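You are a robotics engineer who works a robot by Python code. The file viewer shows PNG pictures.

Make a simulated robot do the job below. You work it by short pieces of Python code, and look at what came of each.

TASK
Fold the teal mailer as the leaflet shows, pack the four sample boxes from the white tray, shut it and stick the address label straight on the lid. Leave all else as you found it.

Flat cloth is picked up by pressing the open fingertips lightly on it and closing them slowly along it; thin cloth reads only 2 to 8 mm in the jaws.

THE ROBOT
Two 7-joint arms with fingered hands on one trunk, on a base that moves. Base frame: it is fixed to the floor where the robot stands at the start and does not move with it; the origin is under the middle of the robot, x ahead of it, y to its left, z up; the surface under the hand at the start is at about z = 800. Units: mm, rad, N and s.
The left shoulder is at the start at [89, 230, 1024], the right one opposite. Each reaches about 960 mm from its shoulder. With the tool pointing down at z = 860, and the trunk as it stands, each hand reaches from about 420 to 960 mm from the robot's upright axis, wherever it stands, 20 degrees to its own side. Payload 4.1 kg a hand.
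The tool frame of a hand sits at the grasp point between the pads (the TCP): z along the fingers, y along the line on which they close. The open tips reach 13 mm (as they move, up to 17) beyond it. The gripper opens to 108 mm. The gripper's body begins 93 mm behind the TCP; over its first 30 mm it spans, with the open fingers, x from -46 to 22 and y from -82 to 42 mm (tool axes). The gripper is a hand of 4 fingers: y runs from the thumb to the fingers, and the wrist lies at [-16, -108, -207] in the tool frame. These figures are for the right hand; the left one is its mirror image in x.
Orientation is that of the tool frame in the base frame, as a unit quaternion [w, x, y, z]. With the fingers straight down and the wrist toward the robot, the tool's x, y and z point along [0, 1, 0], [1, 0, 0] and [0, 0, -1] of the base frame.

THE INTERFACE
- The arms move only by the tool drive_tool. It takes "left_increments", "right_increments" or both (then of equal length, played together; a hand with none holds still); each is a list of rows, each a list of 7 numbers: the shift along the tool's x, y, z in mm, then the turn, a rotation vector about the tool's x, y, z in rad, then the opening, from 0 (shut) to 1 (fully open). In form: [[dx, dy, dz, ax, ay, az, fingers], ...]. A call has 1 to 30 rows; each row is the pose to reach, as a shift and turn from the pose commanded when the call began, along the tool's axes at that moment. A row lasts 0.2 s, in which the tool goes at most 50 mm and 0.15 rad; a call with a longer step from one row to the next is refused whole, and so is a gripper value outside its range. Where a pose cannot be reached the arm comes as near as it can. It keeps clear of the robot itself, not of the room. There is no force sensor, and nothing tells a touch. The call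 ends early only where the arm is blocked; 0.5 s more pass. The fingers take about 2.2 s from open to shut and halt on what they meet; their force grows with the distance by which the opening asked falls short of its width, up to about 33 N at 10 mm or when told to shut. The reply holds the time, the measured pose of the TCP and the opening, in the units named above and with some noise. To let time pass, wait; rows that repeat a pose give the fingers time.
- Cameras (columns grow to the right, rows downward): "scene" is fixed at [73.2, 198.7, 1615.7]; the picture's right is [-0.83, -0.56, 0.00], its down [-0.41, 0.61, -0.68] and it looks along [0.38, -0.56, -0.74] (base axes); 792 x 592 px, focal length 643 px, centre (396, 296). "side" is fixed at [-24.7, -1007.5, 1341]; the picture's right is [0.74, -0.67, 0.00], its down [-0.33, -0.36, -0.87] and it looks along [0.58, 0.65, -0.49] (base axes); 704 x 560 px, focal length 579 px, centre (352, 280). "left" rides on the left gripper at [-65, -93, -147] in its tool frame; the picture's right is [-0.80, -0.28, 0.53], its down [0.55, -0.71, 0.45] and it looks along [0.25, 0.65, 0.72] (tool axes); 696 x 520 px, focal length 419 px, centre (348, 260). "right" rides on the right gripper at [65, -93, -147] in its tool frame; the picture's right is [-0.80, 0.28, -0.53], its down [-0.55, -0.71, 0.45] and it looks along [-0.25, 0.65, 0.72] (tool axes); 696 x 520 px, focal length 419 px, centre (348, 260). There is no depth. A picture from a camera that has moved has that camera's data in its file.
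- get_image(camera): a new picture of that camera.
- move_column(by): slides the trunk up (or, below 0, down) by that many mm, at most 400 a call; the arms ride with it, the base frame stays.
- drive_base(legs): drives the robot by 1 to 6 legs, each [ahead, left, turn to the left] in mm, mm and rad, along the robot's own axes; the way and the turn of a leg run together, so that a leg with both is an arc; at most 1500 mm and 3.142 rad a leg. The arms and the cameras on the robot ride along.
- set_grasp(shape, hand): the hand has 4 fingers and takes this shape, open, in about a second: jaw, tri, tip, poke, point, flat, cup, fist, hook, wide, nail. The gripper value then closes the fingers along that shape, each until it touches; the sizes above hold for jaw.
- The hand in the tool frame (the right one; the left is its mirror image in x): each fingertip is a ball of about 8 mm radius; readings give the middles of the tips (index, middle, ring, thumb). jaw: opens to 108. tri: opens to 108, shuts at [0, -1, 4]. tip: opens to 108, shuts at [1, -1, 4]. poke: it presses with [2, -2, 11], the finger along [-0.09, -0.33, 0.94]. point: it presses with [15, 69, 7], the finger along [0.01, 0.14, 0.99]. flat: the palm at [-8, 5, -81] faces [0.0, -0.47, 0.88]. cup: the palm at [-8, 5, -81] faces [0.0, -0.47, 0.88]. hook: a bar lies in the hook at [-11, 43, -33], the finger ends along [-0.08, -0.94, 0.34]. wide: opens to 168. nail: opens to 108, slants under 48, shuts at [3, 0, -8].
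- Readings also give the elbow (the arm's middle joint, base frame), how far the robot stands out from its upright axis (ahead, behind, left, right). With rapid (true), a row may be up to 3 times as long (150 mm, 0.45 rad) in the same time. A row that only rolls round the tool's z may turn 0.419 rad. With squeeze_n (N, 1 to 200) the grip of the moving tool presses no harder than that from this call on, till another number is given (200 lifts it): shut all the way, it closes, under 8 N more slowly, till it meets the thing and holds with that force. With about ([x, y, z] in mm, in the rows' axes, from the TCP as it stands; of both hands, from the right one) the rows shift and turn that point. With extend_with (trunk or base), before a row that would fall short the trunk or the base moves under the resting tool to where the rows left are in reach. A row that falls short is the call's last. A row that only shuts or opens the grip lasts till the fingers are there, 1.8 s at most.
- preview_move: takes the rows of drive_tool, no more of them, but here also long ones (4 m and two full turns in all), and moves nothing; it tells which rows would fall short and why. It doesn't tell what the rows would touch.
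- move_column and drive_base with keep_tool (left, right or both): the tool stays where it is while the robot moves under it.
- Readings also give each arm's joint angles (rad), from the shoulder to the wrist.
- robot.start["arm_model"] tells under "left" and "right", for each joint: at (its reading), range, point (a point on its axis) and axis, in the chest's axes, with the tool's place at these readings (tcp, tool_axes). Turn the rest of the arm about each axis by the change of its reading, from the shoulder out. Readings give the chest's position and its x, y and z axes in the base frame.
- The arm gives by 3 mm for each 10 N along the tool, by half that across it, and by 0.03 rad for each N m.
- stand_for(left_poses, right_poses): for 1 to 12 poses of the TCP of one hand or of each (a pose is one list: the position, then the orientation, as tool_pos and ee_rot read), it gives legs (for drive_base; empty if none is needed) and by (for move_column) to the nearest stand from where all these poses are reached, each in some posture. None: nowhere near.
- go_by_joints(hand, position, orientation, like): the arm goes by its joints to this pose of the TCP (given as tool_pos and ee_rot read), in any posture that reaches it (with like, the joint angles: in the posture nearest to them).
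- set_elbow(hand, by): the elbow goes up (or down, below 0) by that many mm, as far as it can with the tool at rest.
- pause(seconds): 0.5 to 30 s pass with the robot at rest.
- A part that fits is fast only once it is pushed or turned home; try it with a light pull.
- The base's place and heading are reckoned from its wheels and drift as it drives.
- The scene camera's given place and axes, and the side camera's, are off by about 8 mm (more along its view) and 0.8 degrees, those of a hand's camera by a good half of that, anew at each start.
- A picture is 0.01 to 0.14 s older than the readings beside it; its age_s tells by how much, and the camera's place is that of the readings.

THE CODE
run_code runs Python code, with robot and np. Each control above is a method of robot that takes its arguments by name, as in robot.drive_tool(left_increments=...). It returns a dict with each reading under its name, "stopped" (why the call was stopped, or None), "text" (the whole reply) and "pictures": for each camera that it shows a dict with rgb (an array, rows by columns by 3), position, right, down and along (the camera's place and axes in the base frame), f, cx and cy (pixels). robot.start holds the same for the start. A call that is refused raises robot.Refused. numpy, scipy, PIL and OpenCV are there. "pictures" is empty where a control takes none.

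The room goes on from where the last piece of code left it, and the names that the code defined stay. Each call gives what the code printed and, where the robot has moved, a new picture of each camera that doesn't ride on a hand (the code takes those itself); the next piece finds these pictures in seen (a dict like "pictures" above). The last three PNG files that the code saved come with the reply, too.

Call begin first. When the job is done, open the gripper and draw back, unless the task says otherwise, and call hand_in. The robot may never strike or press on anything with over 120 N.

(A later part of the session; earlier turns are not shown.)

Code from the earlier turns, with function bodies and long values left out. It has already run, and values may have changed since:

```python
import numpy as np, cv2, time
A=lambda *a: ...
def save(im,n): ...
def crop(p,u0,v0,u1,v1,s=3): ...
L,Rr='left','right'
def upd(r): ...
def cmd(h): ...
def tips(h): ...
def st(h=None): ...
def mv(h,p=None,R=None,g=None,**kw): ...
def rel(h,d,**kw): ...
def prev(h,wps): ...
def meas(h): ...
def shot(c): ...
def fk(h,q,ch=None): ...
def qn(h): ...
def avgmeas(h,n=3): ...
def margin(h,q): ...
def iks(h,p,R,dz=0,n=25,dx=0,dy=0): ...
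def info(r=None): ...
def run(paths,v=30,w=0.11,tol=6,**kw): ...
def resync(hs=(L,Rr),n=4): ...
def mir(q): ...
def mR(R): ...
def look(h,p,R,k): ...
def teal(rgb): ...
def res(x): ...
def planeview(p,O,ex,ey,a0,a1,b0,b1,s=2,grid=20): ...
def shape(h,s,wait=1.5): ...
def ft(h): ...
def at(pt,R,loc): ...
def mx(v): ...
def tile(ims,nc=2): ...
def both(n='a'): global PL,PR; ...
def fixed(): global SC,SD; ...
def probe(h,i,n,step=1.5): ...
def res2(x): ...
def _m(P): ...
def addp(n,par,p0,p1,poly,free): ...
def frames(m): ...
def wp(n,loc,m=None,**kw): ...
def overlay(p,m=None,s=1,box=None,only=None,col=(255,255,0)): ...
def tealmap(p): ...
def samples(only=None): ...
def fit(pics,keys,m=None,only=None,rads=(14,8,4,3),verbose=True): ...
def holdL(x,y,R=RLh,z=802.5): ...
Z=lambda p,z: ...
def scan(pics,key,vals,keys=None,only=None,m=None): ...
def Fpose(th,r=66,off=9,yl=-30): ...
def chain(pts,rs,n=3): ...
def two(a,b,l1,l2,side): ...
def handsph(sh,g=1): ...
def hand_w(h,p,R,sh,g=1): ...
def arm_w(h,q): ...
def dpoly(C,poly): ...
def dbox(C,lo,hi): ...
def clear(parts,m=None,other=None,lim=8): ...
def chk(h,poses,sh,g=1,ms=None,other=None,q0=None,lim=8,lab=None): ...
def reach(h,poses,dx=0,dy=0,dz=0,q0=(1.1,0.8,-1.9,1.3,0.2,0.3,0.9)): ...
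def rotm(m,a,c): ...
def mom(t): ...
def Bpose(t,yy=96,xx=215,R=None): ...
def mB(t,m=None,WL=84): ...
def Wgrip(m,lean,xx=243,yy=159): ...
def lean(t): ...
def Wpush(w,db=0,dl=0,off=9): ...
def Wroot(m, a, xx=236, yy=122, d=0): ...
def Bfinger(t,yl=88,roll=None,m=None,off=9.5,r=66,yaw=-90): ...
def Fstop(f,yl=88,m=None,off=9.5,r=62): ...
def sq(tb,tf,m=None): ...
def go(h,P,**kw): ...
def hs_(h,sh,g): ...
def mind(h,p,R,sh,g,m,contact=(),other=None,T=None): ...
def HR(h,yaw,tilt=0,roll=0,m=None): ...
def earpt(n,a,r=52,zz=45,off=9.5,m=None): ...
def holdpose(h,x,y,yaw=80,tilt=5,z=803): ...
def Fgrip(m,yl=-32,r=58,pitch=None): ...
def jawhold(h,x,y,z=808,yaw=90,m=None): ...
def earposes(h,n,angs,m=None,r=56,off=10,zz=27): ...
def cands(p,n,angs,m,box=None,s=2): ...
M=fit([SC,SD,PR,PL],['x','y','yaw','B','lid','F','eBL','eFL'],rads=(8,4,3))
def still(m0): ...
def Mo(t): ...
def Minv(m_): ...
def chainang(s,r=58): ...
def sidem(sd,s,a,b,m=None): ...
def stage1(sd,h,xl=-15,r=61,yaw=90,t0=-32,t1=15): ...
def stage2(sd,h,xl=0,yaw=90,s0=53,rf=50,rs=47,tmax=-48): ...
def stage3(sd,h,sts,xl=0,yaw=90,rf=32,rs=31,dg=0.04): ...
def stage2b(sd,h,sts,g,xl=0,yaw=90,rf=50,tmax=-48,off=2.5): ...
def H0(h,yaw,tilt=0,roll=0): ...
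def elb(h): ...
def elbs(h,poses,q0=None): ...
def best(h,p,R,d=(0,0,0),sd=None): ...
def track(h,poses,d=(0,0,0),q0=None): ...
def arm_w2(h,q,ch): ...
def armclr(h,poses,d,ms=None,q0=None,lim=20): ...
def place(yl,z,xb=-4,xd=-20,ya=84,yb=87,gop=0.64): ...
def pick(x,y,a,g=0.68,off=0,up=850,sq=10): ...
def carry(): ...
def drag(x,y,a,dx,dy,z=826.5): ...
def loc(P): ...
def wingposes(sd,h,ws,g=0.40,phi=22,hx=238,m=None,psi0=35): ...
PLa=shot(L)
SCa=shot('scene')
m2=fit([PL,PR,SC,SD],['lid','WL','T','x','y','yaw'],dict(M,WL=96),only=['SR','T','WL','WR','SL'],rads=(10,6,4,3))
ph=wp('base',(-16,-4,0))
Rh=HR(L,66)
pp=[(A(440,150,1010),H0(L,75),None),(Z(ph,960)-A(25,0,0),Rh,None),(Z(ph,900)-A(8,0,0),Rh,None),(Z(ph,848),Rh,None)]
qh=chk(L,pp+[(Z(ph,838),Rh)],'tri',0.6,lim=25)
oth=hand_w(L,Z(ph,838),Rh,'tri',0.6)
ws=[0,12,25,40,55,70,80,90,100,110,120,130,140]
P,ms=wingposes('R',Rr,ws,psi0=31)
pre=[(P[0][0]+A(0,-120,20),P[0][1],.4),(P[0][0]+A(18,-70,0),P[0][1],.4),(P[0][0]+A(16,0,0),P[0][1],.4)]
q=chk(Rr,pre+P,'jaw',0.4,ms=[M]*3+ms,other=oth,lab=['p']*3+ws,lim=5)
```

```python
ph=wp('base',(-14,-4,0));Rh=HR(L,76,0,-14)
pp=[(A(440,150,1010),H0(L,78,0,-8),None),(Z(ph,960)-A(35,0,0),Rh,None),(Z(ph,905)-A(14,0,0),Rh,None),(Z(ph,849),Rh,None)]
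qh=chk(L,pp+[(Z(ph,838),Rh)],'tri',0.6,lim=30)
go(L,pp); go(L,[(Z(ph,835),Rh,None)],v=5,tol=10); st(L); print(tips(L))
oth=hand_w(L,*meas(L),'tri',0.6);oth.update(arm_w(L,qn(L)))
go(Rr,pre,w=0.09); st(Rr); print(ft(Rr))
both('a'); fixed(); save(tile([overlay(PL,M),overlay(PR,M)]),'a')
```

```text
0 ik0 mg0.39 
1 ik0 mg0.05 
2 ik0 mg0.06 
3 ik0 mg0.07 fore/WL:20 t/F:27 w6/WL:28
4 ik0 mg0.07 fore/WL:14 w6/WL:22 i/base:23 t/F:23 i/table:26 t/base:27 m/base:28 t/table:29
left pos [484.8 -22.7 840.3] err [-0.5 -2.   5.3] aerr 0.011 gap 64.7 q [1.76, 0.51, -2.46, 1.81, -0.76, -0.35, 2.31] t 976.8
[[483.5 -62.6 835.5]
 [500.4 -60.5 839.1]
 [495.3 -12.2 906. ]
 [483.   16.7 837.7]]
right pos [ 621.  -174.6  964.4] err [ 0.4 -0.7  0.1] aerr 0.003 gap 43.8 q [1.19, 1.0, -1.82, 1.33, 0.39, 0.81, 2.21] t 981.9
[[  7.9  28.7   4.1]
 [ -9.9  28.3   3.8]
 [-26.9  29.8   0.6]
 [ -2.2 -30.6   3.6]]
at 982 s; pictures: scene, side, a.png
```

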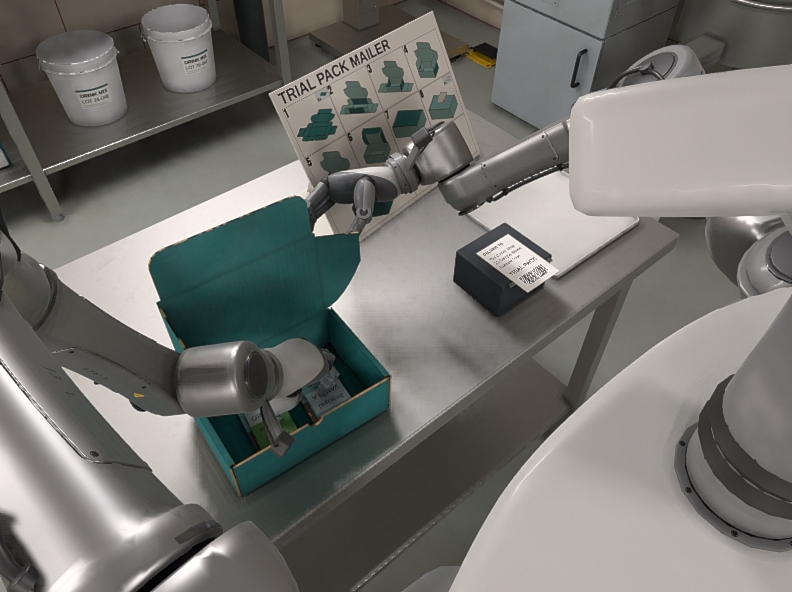

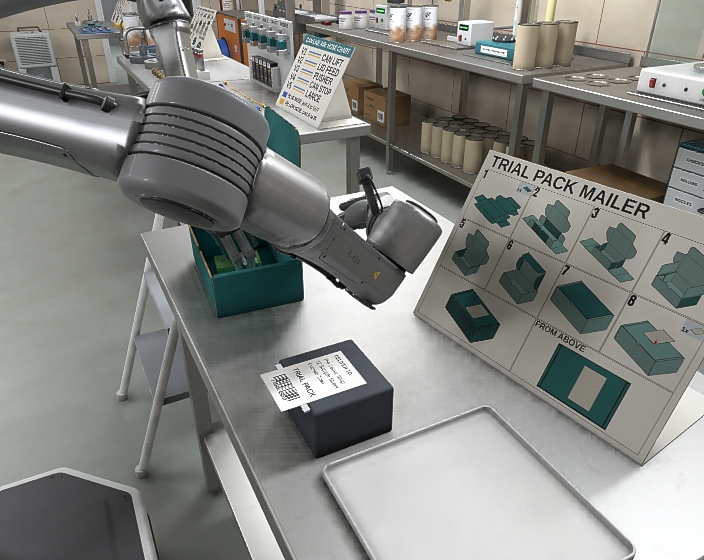

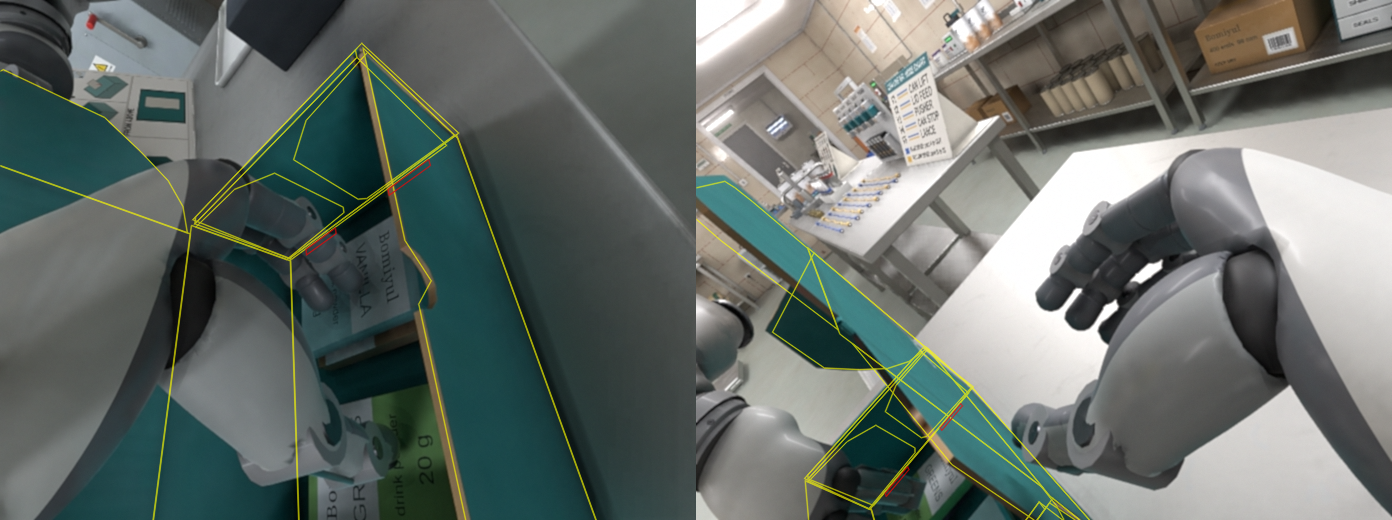

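```python
go(Rr,P[:6],v=10); st(Rr); PRa=shot(Rr); SCa=shot('scene')
go(Rr,P[6:],v=8); st(); PRb=shot(Rr); SCb=shot('scene')
go(Rr,P[-2:5:-1],v=8)
go(Rr,[(P[6][0]+A(0,-70,5),P[6][1],None)],v=15)
go(Rr,[(A(470,-260,1000),H0(Rr,80,-20),None)])
both('a'); fixed()
m2=fit([PL,PR,SC,SD],['lid','WR','T','x','y','yaw'],dict(M,WR=96),only=['SR','T','WL','WR','SL'],rads=(10,6,4,3))
save(tile([overlay(PRa,ms[5]),overlay(PRb,ms[-1]),overlay(PL,m2),overlay(SC,m2,2,(50,190,398,450))]),'a')
```

```text
right pos [ 560.  -148.6  966.4] err [ 0.7 -3.8  0.7] aerr 0.002 gap 42.7 q [1.1, 1.12, -1.72, 1.67, 0.4, 0.56, 2.11] t 984.0
left pos [485.9 -22.2 839.7] err [ 0.6 -1.5  4.7] aerr 0.015 gap 65.4 q [1.77, 0.52, -2.46, 1.82, -0.76, -0.35, 2.31] t 986.5
right pos [566.8 -91.  966.8] err [ 1.2 -0.4  1.2] aerr 0.005 gap 45.3 q [1.18, 1.0, -1.77, 1.61, 0.43, 0.56, 2.12] t 986.5
{'lid': 9.2, 'WR': 97.1, 'T': 9.0, 'x': 503.7, 'y': -19.8, 'yaw': -5.7} n [11, 52, 23, 25] med 0.73
at 994 s; pictures: scene, side, a.png
```

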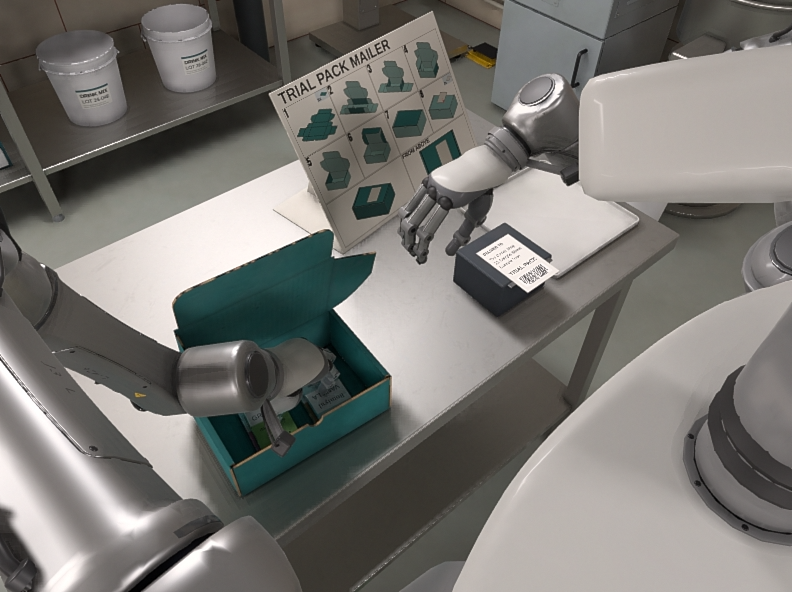

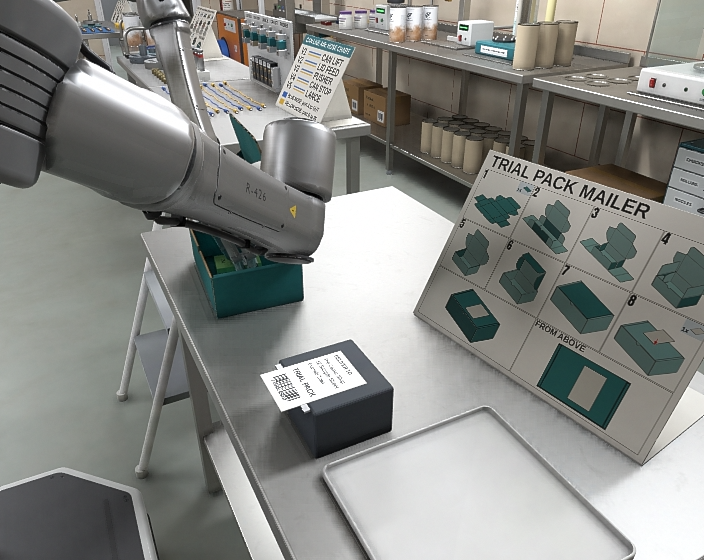

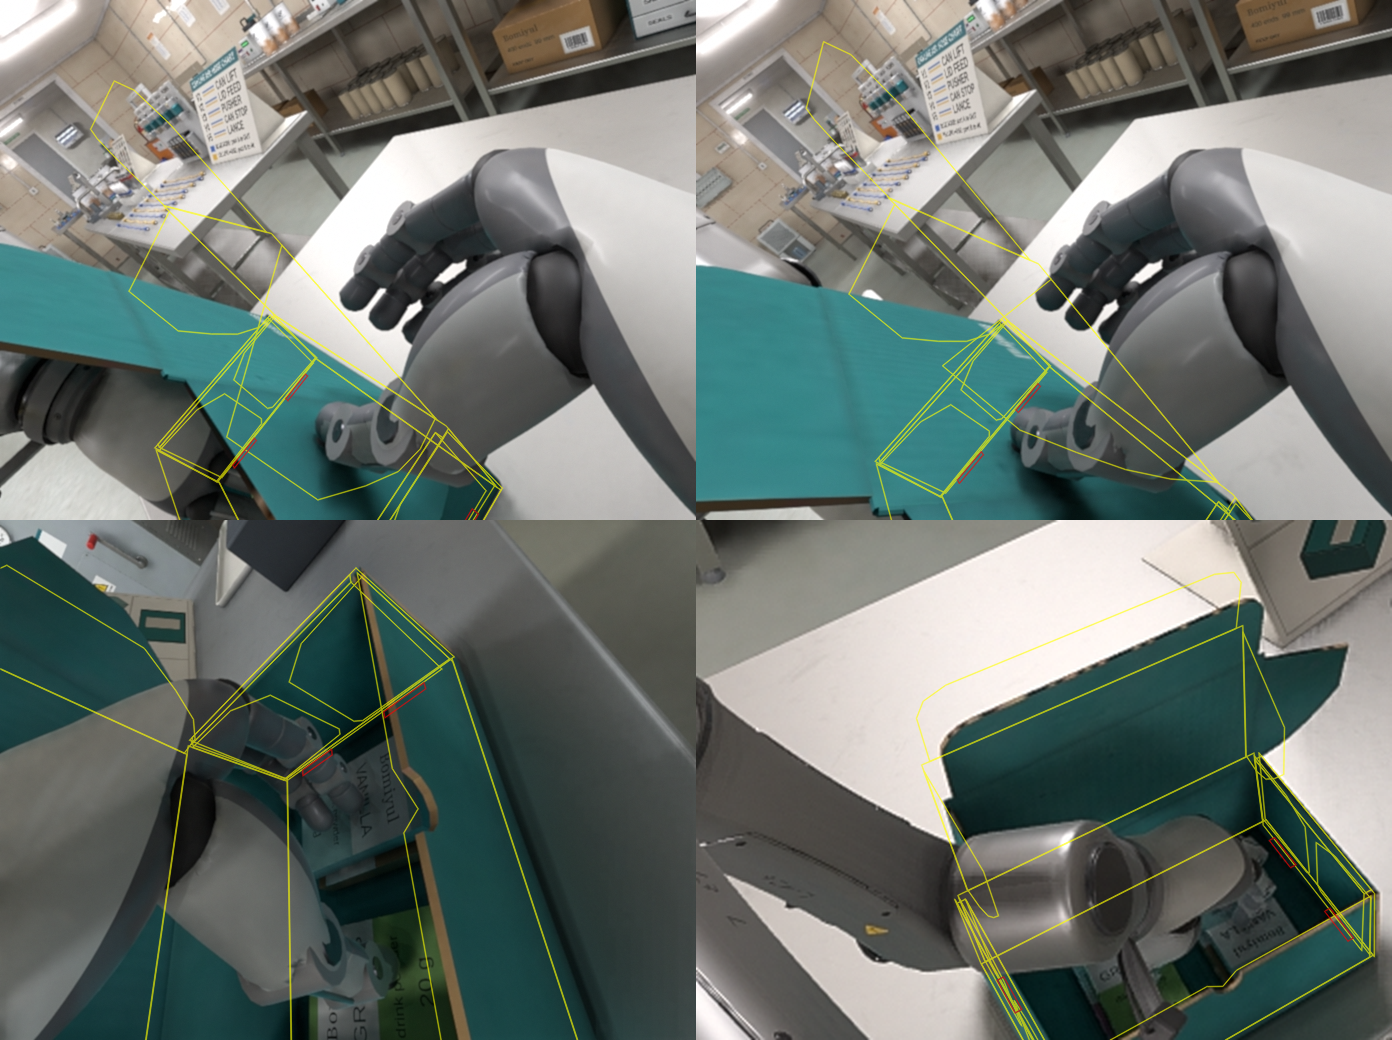

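```python
m0=dict(M,lid=25,WR=8)
m2=fit([PR,SC,SD],['lid','WR','T'],m0,only=['T','WR'],rads=(14,8,4,3))
m2=fit([PL,PR,SC,SD],['lid','WR','T','x','y','yaw'],m2,only=['T','WR','SR','F'],rads=(4,3))
save(tile([overlay(PR,m2),overlay(PL,m2),overlay(SC,m2,2,(50,190,398,450)),overlay(SD,m2,2,(100,80,448,340))]),'a')
print(clear(oth,m2,lim=20))
```

```text
{'lid': 18.9, 'WR': 6.0, 'T': -0.7} n [55, 64, 38] med 0.60
{'lid': 18.2, 'WR': 6.0, 'T': -0.1, 'x': 497.3, 'y': -19.1, 'yaw': -4.5} n [34, 83, 108, 75] med 0.58
fore/WL:15
at 994 s; pictures: a.png
```

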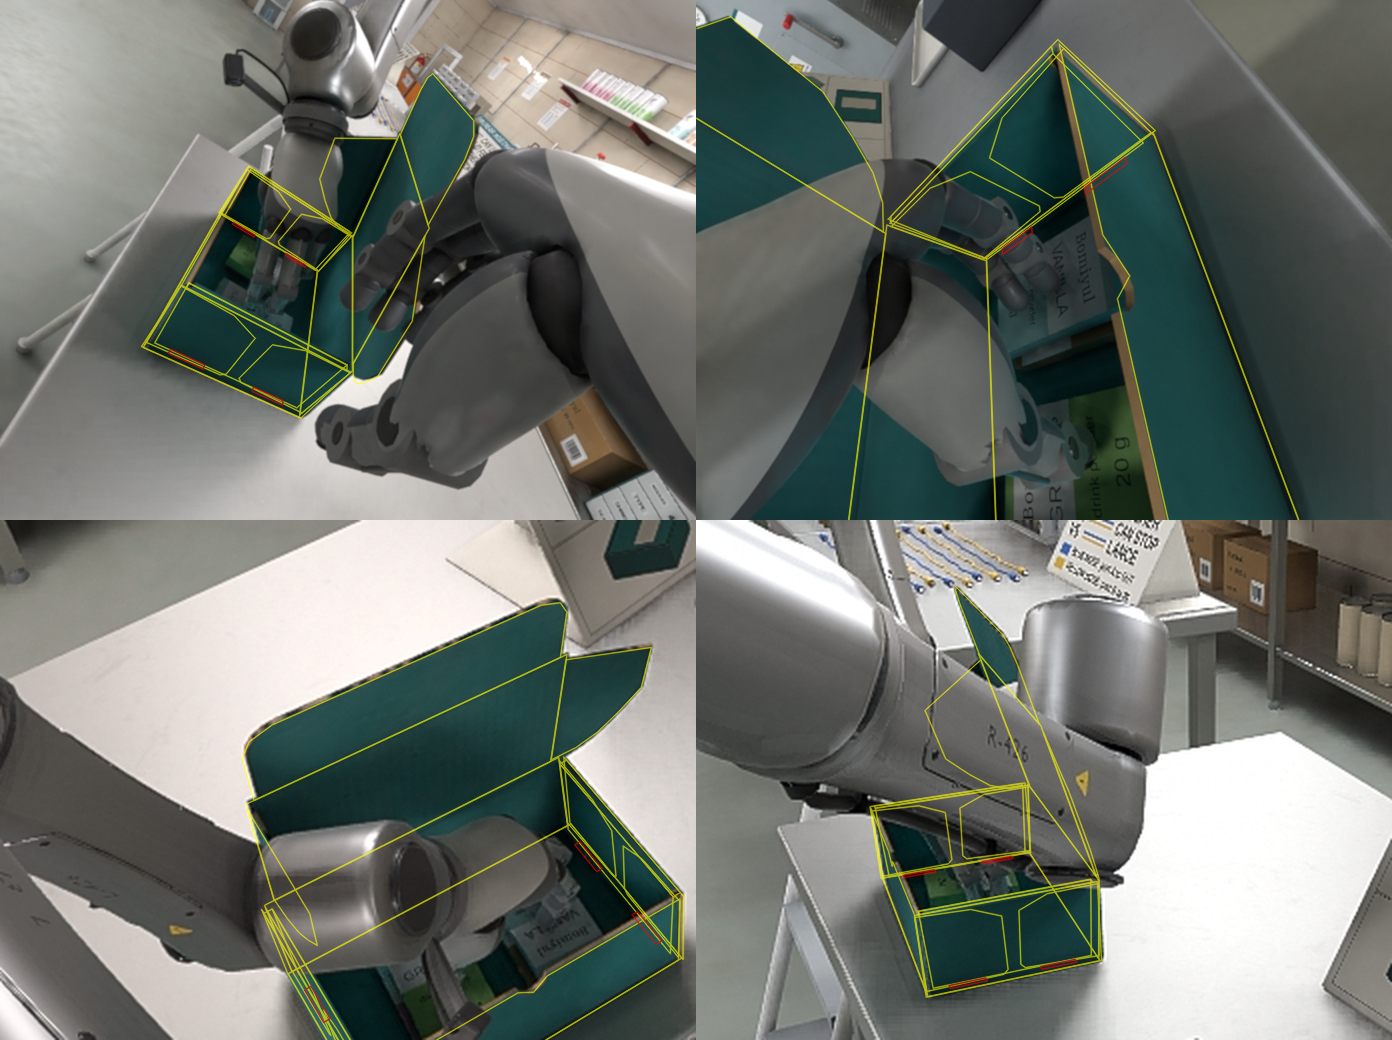

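```python
M.update({k:m2[k] for k in ['x','y','yaw','WR']},lid=18.5,T=0)
def wcrank(sd,w,lid,lead=0,gam=22,hx=252,r=47,back=0,m=None):
    sg=1 if sd=='L' else -1;mm=dict(m or M,**{'W'+sd:w,'lid':lid});p=wp('W'+sd,(hx,sg*(110+r),0),mm)
    Rw=frames(dict(mm,**{'W'+sd:w+lead}))['W'+sd][0];u,d,n=Rw[:,0],Rw[:,1]*sg,Rw[:,2]
    zt=-u*np.cos(np.radians(gam))-d*np.sin(np.radians(gam));R=np.stack([np.cross(n,zt),n,zt],1)
    return (p-zt*(3+back),R,None),mm
seq=[wcrank('R',6,18.5,20,back=70),wcrank('R',6,18.5,20,back=30),wcrank('R',6,18.5,20)]+[wcrank('R',w,l,ld) for w,l,ld in [(26,16,2),(40,10,2),(55,4,2),(70,0,2),(85,-2,2),(95,-2,2)]]
P=[s_[0] for s_ in seq];ms=[s_[1] for s_ in seq]
q=chk(Rr,P[:3],'jaw',0.4,ms=ms[:3],other=oth,lim=12); print(np.round(q,2))
q=chk(Rr,P[3:],'jaw',0.03,ms=ms[3:],other=oth,lim=12,q0=q); print(np.round(q,2))
print([(np.round(p[0]),np.round(p[1][:,2],2)) for p in P]); print(prev(Rr,P)[:200])
```

```text
0 ik0 mg0.73 
1 ik0 mg0.80 
2 ik0 mg0.86 r/WR:10
[ 1.4  1.1 -1.6  1.6 -0.8  0.9  0.7]
0 ik0 mg0.84 r/WR:-1 t/WR:-0 m/WR:-0 i/WR:0
1 ik0 mg0.81 r/WR:-1 t/WR:-0 m/WR:-0 i/WR:0
2 ik0 mg0.77 r/WR:-1 t/WR:-0 m/WR:-0 i/WR:0
3 ik0 mg0.71 r/WR:-1 t/WR:-0 m/WR:-0 i/WR:0
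4 ik0 mg0.55 r/WR:-1 t/WR:-0 m/WR:-0 i/WR:0
5 ik0 mg0.27 r/WR:-1 t/WR:-0 m/WR:-0 i/WR:0
[ 1.9  1.  -2.3  1.9 -1.   0.1  2.3]
[(array([ 502., -201., 1032.]), array([ 0.4,  0.3, -0.8])), (array([ 520., -189.,  999.]), array([ 0.4,  0.3, -0.8])), (array([ 533., -180.,  973.]), array([ 0.4,  0.3, -0.8])), (array([ 522., -175.,  971.]), array([ 0.4,  0.3, -0.9])), (array([ 523., -168.,  974.]), array([ 0.4,  0.2, -0.9])), (array([ 525., -159.,  977.]), array([ 0.3,  0.2, -0.9])), (array([ 527., -148.,  980.]), array([ 0.3,  0.1, -0.9])), (array([ 529., -136.,  982.]), array([ 0.3, -0. , -1. ])), (array([ 530., -128.,  982.]), array([ 0.3, -0.1, -1. ]))]
every row is in reach
right fingertips at the last pose, as now bent (base frame): [[485.0, -234.0, 976.0], [500.0, -242.0, 981.0], [513.0, -249.0, 990.0], [467.0, -292.0, 981.0]]
at 994 s; pictures: scene, side
```

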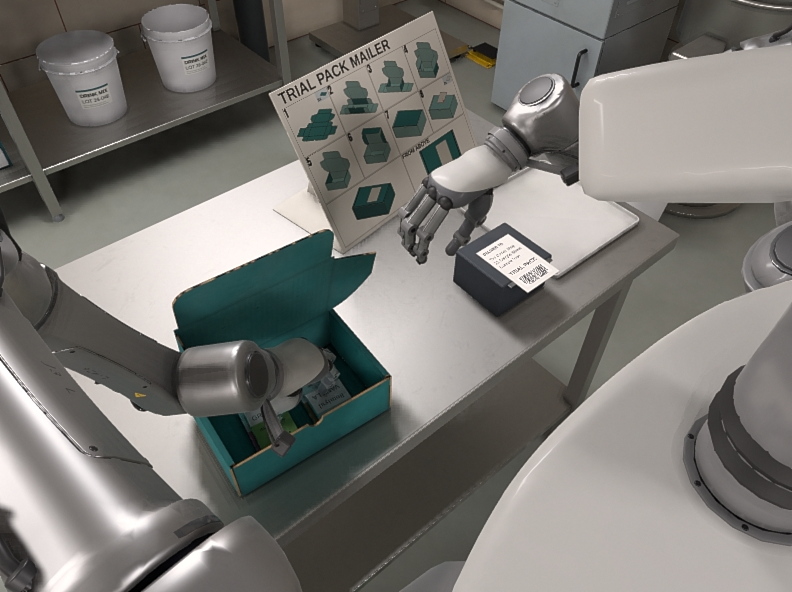

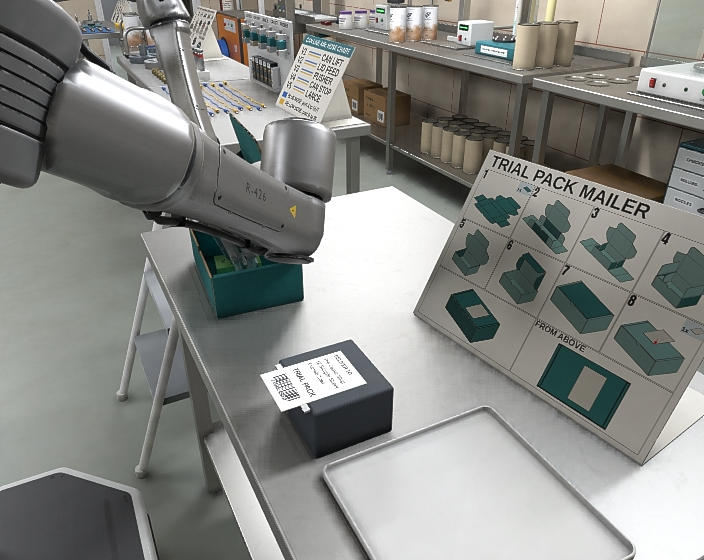

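```python
seq=[wcrank('R',6,18.5,8,back=70),wcrank('R',6,18.5,8,back=30),wcrank('R',6,18.5,8)]+[wcrank('R',w,l,ld) for w,l,ld in [(14,18,2),(26,14,3),(40,8,3),(55,0,3),(70,-7,3),(84,-12,3),(94,-15,3)]]
P=[s_[0] for s_ in seq];ms=[s_[1] for s_ in seq]
q=chk(Rr,P[:3],'jaw',0.4,ms=ms[:3],other=oth,lim=12)
q=chk(Rr,P[3:],'jaw',0.03,ms=ms[3:],other=oth,lim=20,q0=q)
go(Rr,[(A(480,-250,1040),H0(Rr,120,-10,-10),None)]+P[:3],w=0.09); st(Rr); PRa=shot(Rr)
go(Rr,[(P[3][0],P[3][1],0.2)]); mv(Rr,g=0,squeeze_n=25); upd(robot.pause(seconds=0.8)); st(Rr); print(ft(Rr))
both('a'); fixed(); save(tile([overlay(PRa,ms[2]),overlay(PR,ms[3])]),'a')
```

```text
0 ik0 mg0.82 
1 ik0 mg0.87 
2 ik0 mg0.90 
0 ik0 mg0.92 r/WR:-1 t/WR:-0 m/WR:-0 i/WR:0 r/lid:14
1 ik0 mg0.87 r/WR:-1 m/WR:-0 t/WR:-0 i/WR:1 r/lid:14
2 ik0 mg0.84 r/WR:-1 m/WR:-0 t/WR:-0 i/WR:1 r/lid:14
3 ik0 mg0.84 r/WR:-1 m/WR:-0 t/WR:-0 i/WR:1 r/lid:14
4 ik0 mg0.81 r/WR:-1 m/WR:-0 t/WR:-0 i/WR:1 r/lid:14
5 ik0 mg0.69 r/WR:-1 m/WR:-0 t/WR:-0 i/WR:1 r/lid:14
6 ik0 mg0.56 r/WR:-1 m/WR:-0 t/WR:-0 i/WR:1 r/lid:12
right pos [ 533.7 -180.3  973.7] err [ 0.7 -0.   0.6] aerr 0.003 gap 43.8 q [1.39, 1.08, -1.63, 1.59, -0.88, 1.1, 0.62] t 998.9
right pos [ 527.4 -178.2  973.1] err [-0.3  0.5  1.4] aerr 0.003 gap 0.9 q [1.38, 1.09, -1.63, 1.61, -0.88, 1.08, 0.66] t 1002.0
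[[  7.    1.9   3.3]
 [-10.9   2.3   3.8]
 [-27.9   3.9   0.2]
 [  0.8 -11.2   3. ]]
at 1002 s; pictures: scene, side, a.png
```

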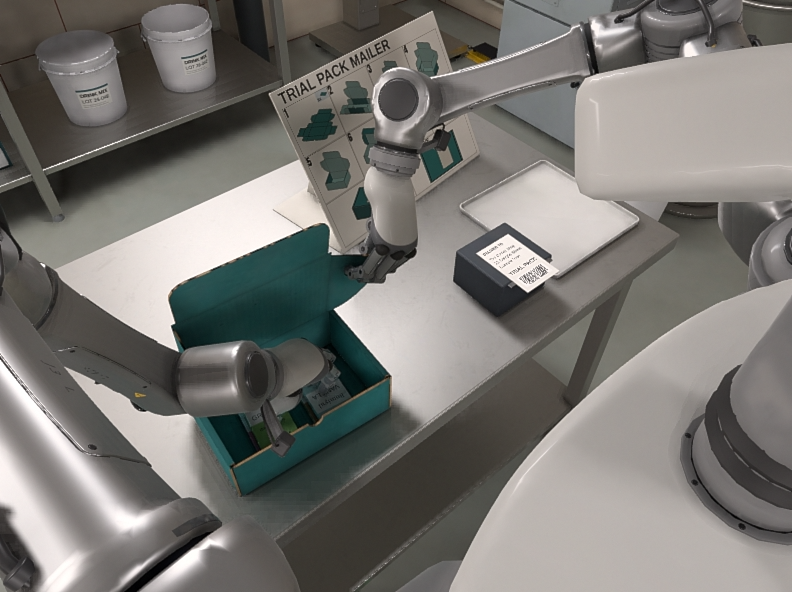

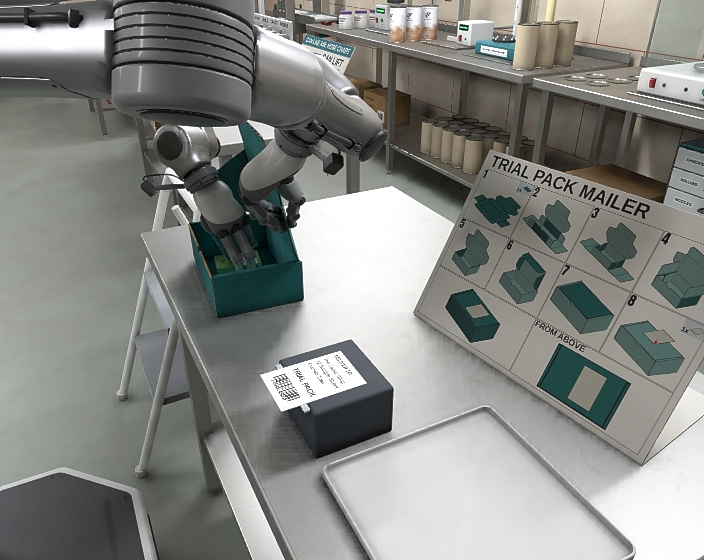

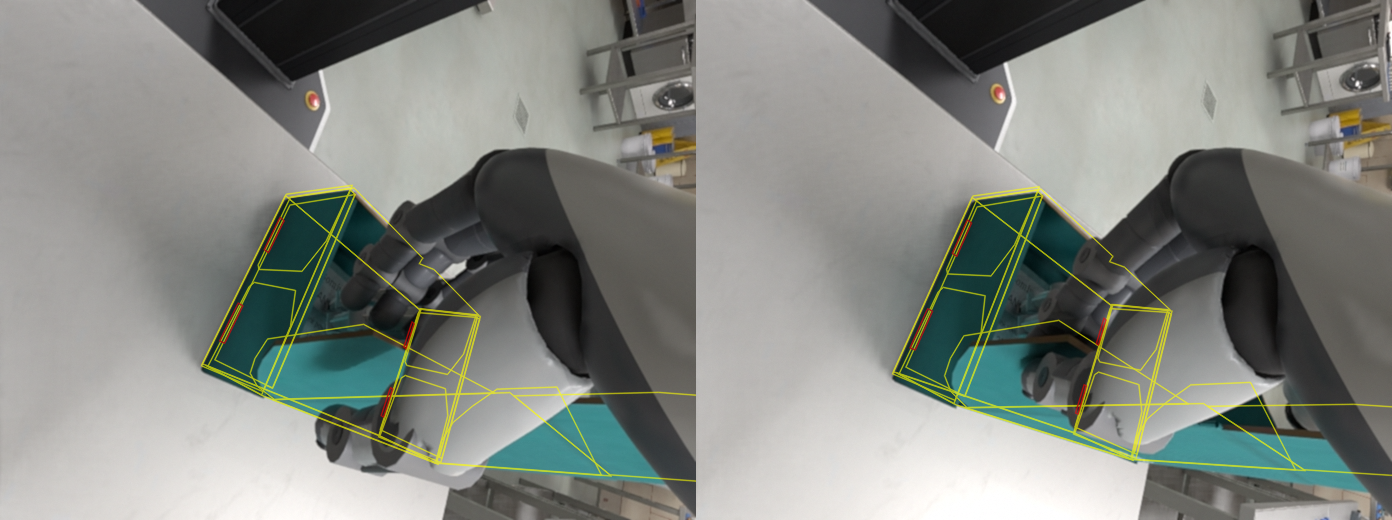

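```python
P2=[(p+R[:,1]*4,R,None) for p,R,_ in P]
go(Rr,P2[4:8],v=10,w=0.07); st(); print(ft(Rr))
go(Rr,P2[8:],v=10,w=0.07); st(); print(ft(Rr))
both('a'); fixed()
m2=fit([PL,PR,SC,SD],['lid','WR','x','y','yaw'],ms[-1],only=['T','WR','SR','F'],rads=(8,4,3))
save(tile([overlay(PL,m2),overlay(PR,m2),overlay(SC,m2,2,(50,170,398,430)),overlay(SD,m2,2,(100,80,448,340))]),'a')
```

```text
left pos [485.6 -23.6 839.3] err [ 0.2 -2.9  4.3] aerr 0.013 gap 65.3 q [1.74, 0.5, -2.46, 1.8, -0.76, -0.35, 2.31] t 1006.2
right pos [ 539.7 -144.2  984.3] err [ 0.6  1.2 -0.4] aerr 0.005 gap 0.8 q [1.44, 1.11, -1.76, 1.7, -0.7, 0.63, 1.57] t 1006.2
[[  4.1   0.6   1.7]
 [ -8.    1.9   2.8]
 [-28.    3.9   0.7]
 [  0.6 -11.6   1.2]]
left pos [485.2 -23.6 839.2] err [-0.2 -2.9  4.2] aerr 0.017 gap 65.3 q [1.74, 0.5, -2.46, 1.8, -0.76, -0.35, 2.31] t 1008.2
right pos [ 554.7 -126.1  989. ] err [0.1 0.5 1. ] aerr 0.005 gap 0.0 q [1.68, 1.01, -2.01, 1.7, -0.75, 0.45, 2.13] t 1008.2
[[  6.8   1.3   3.2]
 [ -7.3   1.7   3.7]
 [-28.    3.9   0.7]
 [  0.6 -11.6   1.2]]
{'lid': -14.7, 'WR': 98.1, 'x': 497.8, 'y': -21.3, 'yaw': -4.9} n [27, 19, 84, 57] med 0.51
at 1008 s; pictures: scene, side, a.png
```

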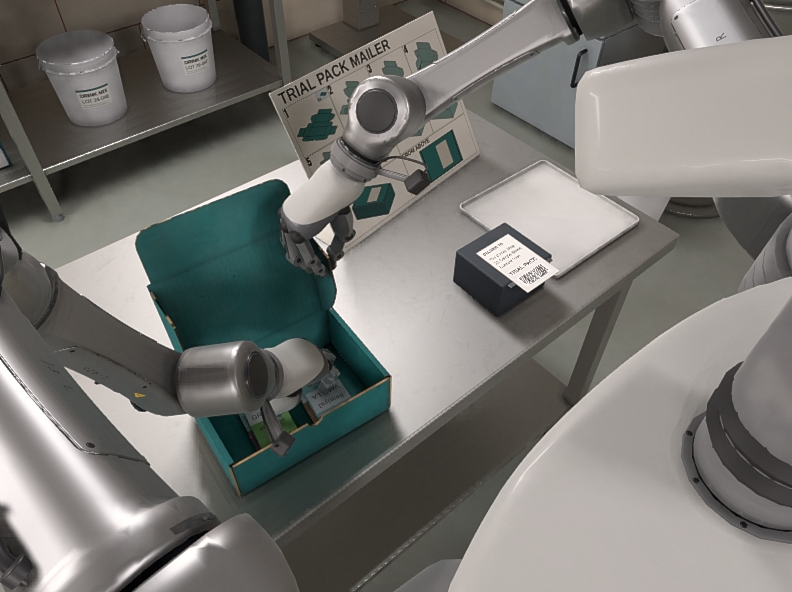

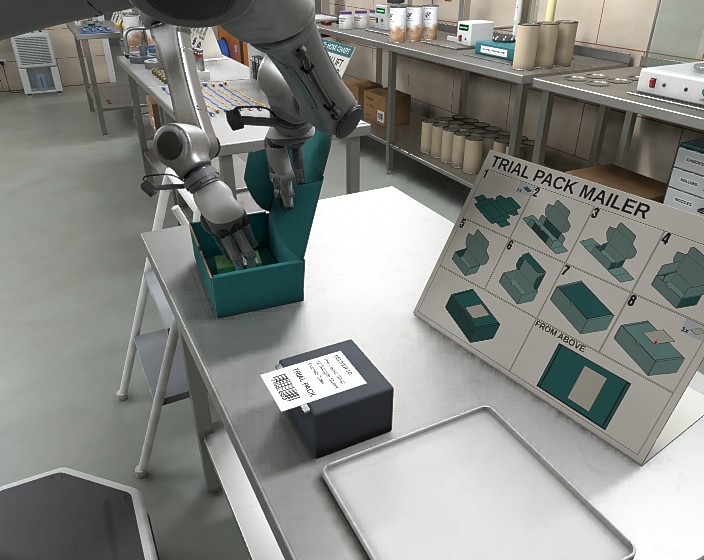

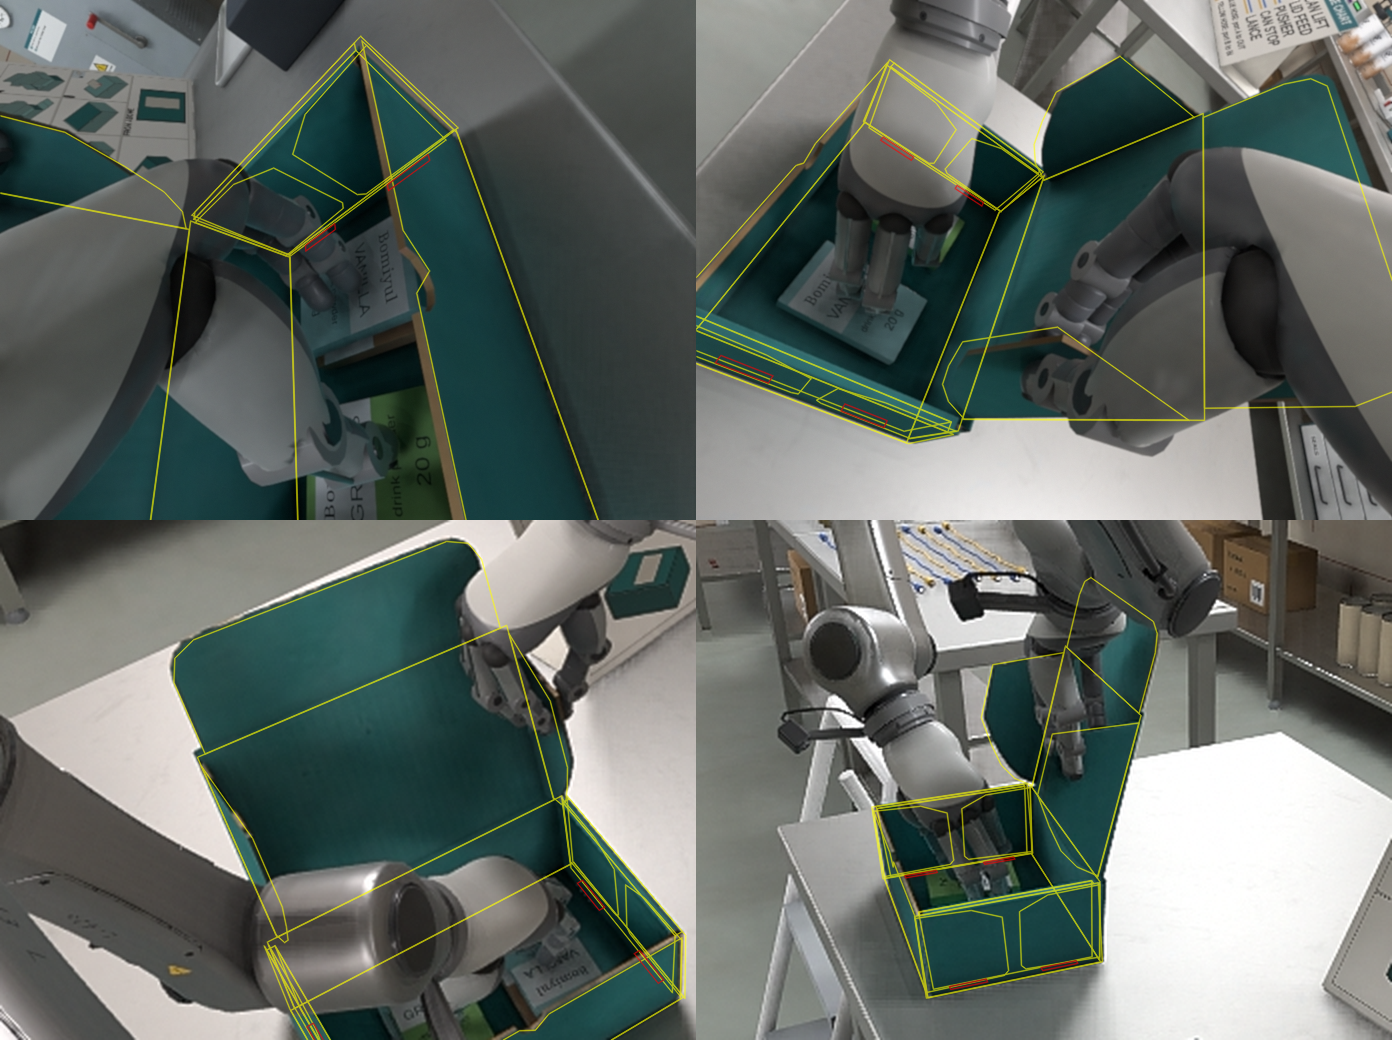

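```python
M.update(x=497.8,y=-20.8,yaw=-4.7)
seq=[wcrank('R',w,l,ld) for w,l,ld in [(84,-10,3),(72,-4,2),(60,2,0)]]
go(Rr,[(s_[0][0]+s_[0][1][:,1]*4,s_[0][1],None) for s_ in seq],v=10,w=0.07); st()
M.update(WR=60,lid=2)
rel(L,(-3,0,14),tol=10,v=7)
Rh=cmd(L)[1]
go(L,[(Z(ph,905)-A(14,0,0),Rh,None),(Z(ph,965)-A(40,0,0),Rh,None),(A(440,130,1050),H0(L,80,0,-10),None)])
shape(L,'jaw',1.0); mv(L,g=0.4); upd(robot.pause(seconds=0.7))
both('a'); fixed()
m2=fit([PL,PR,SC,SD],['lid','WR','WL','x','y','yaw'],M,only=['T','WR','WL','SR','SL','F'],rads=(8,4,3))
save(tile([overlay(PL,m2),overlay(PR,m2)]),'a')
M.update({k:m2[k] for k in ['x','y','yaw','lid','WL']})
oth=hand_w(Rr,*meas(Rr),'jaw',0.03);oth.update(arm_w(Rr,qn(Rr)))
l=M['lid'];w0=M['WL']
seq=[wcrank('L',w0,l,0,back=70,gam=27),wcrank('L',w0,l,0,back=30,gam=27),wcrank('L',w0,l,0,gam=27)]+[wcrank('L',w,l,ld,gam=27) for w,ld in [(w0,0),(80,-2),(65,-2),(48,-2)]]
P=[(s_[0][0]+s_[0][1][:,1]*4,s_[0][1],None) for s_ in seq];ms=[s_[1] for s_ in seq]
q=chk(L,P[:3],'jaw',0.4,ms=ms[:3],other=oth,lim=20)
q=chk(L,P[3:],'jaw',0.03,ms=ms[3:],other=oth,lim=20,q0=q); print(np.round(q,2))
```

```text
left pos [486.  -23.5 838.6] err [ 0.6 -2.8  3.6] aerr 0.017 gap 65.0 q [1.74, 0.5, -2.46, 1.8, -0.76, -0.35, 2.31] t 1010.9
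right pos [ 524.9 -153.1  978.2] err [-0.2  1.  -0.6] aerr 0.003 gap 0.0 q [1.36, 1.15, -1.68, 1.75, -0.76, 0.66, 1.32] t 1010.9
{'lid': -0.2, 'WR': 61.5, 'WL': 100.0, 'x': 506.1, 'y': -21.2, 'yaw': -8.1} n [58, 25, 97, 40] med 0.76
0 ik0 mg0.30 
1 ik0 mg0.34 t/WL:16
2 ik0 mg0.38 r/lid:8 t/WL:16 r/T:19
0 ik0 mg0.38 t/WL:-4 m/WL:4 i/WL:4 r/WL:4 r/lid:12
1 ik0 mg0.82 t/WL:-4 i/WL:4 m/WL:5 r/WL:5 r/lid:17
2 ik0 mg0.96 t/WL:-4 i/WL:4 m/WL:5 r/WL:5 r/lid:19
3 ik0 mg0.84 t/WL:-4 i/WL:4 m/WL:5 r/WL:5 r/lid:19
[ 1.3  1.  -1.5  1.4 -0.7  1.2  0.8]
at 1020 s; pictures: scene, side, a.png
```

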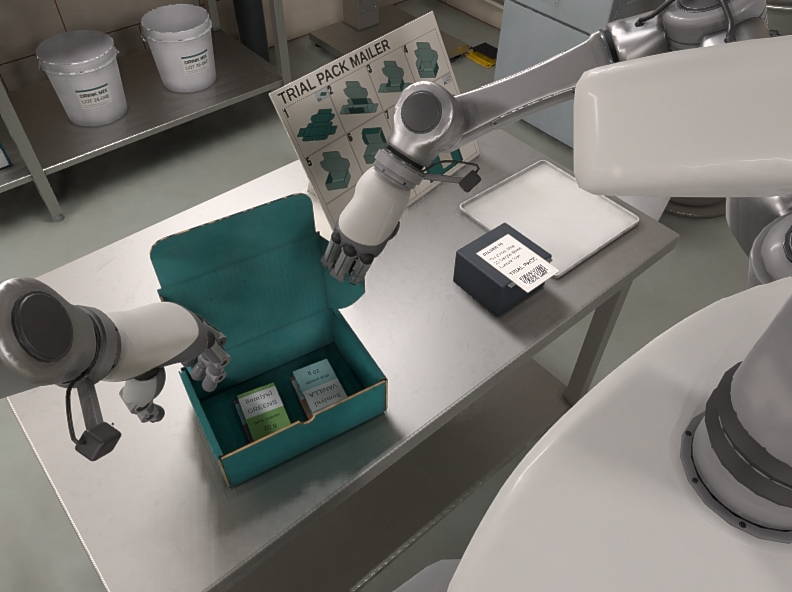

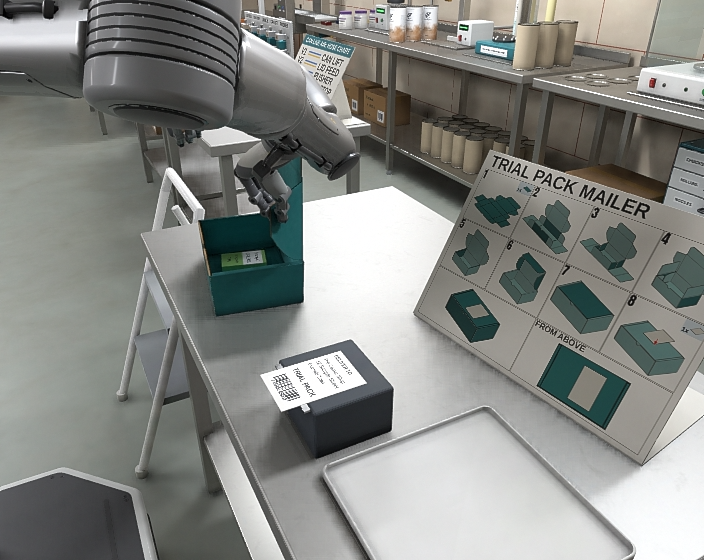

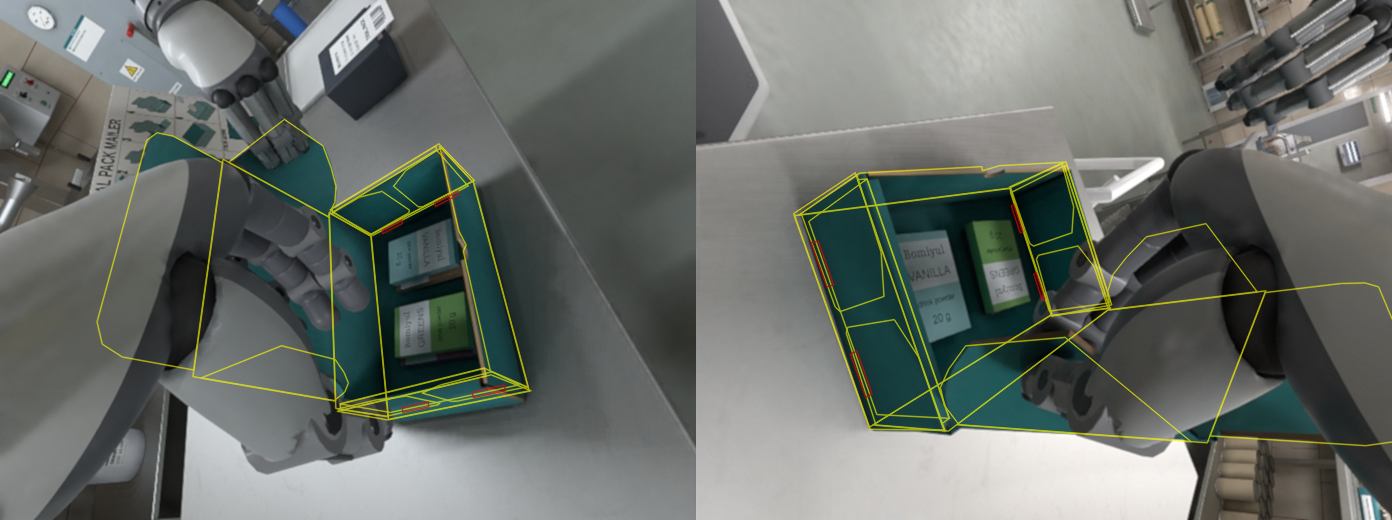

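```python
m2=fit([PL,PR,SC,SD],['lid','x','y','yaw'],dict(M,WL=94,yaw=-9.5,x=508),only=['T','SR','SL','F'],rads=(10,6,4,3))
M.update({k:m2[k] for k in ['x','y','yaw','lid']},WL=94)
l=M['lid'];w0=94
seq=[wcrank('L',w0,l,-5,back=70,gam=27),wcrank('L',w0,l,-5,back=30,gam=27),wcrank('L',w0,l,-5,gam=27)]+[wcrank('L',w,l,ld,gam=27) for w,ld in [(w0-2,0),(80,-1),(65,-1),(50,-1)]]
P=[(s_[0][0]+s_[0][1][:,1]*3,s_[0][1],None) for s_ in seq];ms=[s_[1] for s_ in seq]
q=chk(L,P[:3],'jaw',0.4,ms=ms[:3],other=oth,lim=20)
go(L,P[:3],w=0.09,v=15); st(L); PLa=shot(L)
save(tile([overlay(PL,M),overlay(PLa,M)]),'a')
```

```text
{'lid': 1.4, 'x': 512.6, 'y': -19.2, 'yaw': -10.8} n [34, 56, 81, 70] med 0.70
0 ik0 mg0.63 
1 ik0 mg0.68 t/WL:18
2 ik0 mg0.70 r/lid:15 t/WL:16
left pos [565.4  76.6 979.2] err [-0.6  0.4 -0.1] aerr 0.005 gap 43.0 q [1.53, 1.06, -1.88, 1.77, -0.78, 0.32, 1.56] t 1022.9
at 1023 s; pictures: scene, side, a.png
```

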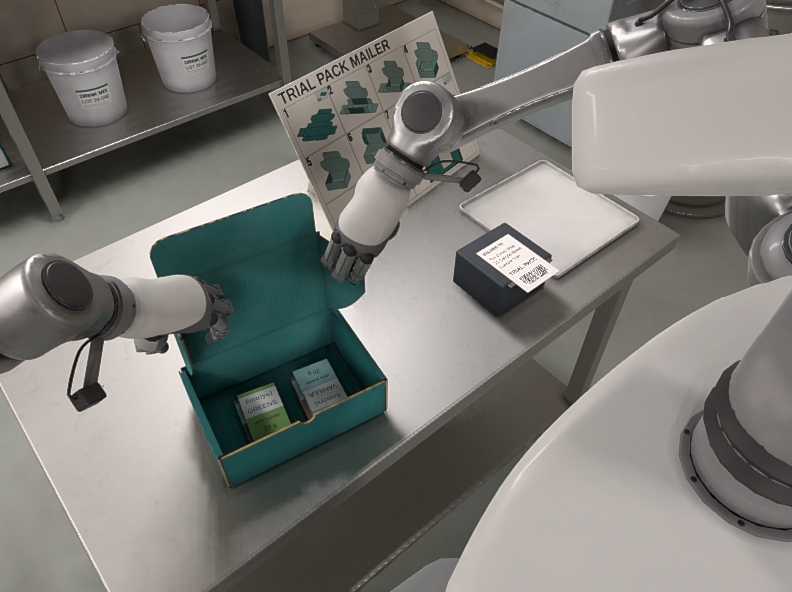

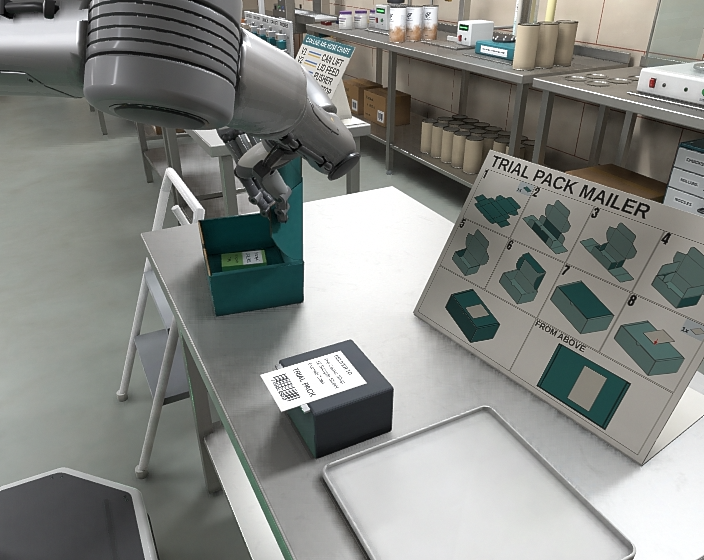

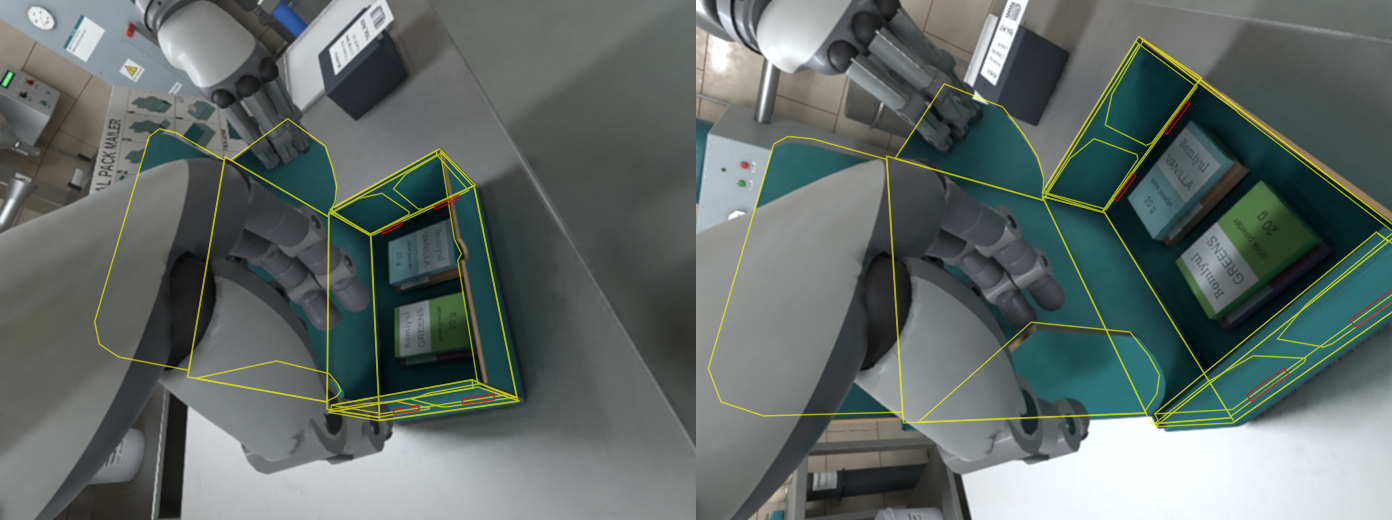

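```python
go(L,[(P[3][0],P[3][1],0.2)]); mv(L,g=0,squeeze_n=22); upd(robot.pause(seconds=0.8)); print(ft(L))
go(L,P[4:],v=10,w=0.07); st(); PLa=shot(L)
s_=wcrank('L',57,l,0,gam=27)[0]; go(L,[(s_[0]+s_[1][:,1]*3,s_[1],None)],w=0.07)
run({L:[(None,None,0.4)],Rr:[(None,None,0.4)]}); upd(robot.pause(seconds=0.8))
run({h:[(cmd(h)[0]-cmd(h)[1][:,2]*70,None,None)] for h in (L,Rr)},v=15)
go(L,[(A(440,210,1030),H0(L,80,-5),None)]); go(Rr,[(A(420,-230,1030),H0(Rr,70,-5),None)])
both('a'); fixed()
m2=fit([PL,PR,SC,SD],['lid','WL','WR','x','y','yaw'],dict(M,WL=57,WR=58,lid=4),only=['T','SR','SL','F','WL','WR'],rads=(10,6,4,3))
save(tile([overlay(PLa,ms[-1]),overlay(PL,m2),overlay(PR,m2),overlay(SC,m2,2,(70,170,418,430))]),'a')
```

```text
[[-5.6  4.6  2.5]
 [10.2  3.9  4. ]
 [28.5  2.2  0.3]
 [-1.7 -8.4  1.6]]
left pos [581.4 107.1 979.8] err [-0.3 -1.8  0.7] aerr 0.007 gap 0.2 q [1.34, 0.97, -1.62, 1.36, -0.6, 1.11, 0.77] t 1029.4
right pos [ 526.3 -152.2  979.4] err [1.2 1.9 0.6] aerr 0.003 gap 0.0 q [1.37, 1.15, -1.68, 1.76, -0.76, 0.66, 1.33] t 1029.4
{'lid': 1.4, 'WL': 76.9, 'WR': 55.3, 'x': 512.5, 'y': -15.8, 'yaw': -10.8} n [86, 93, 144, 113] med 0.86
at 1039 s; pictures: scene, side, a.png
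```

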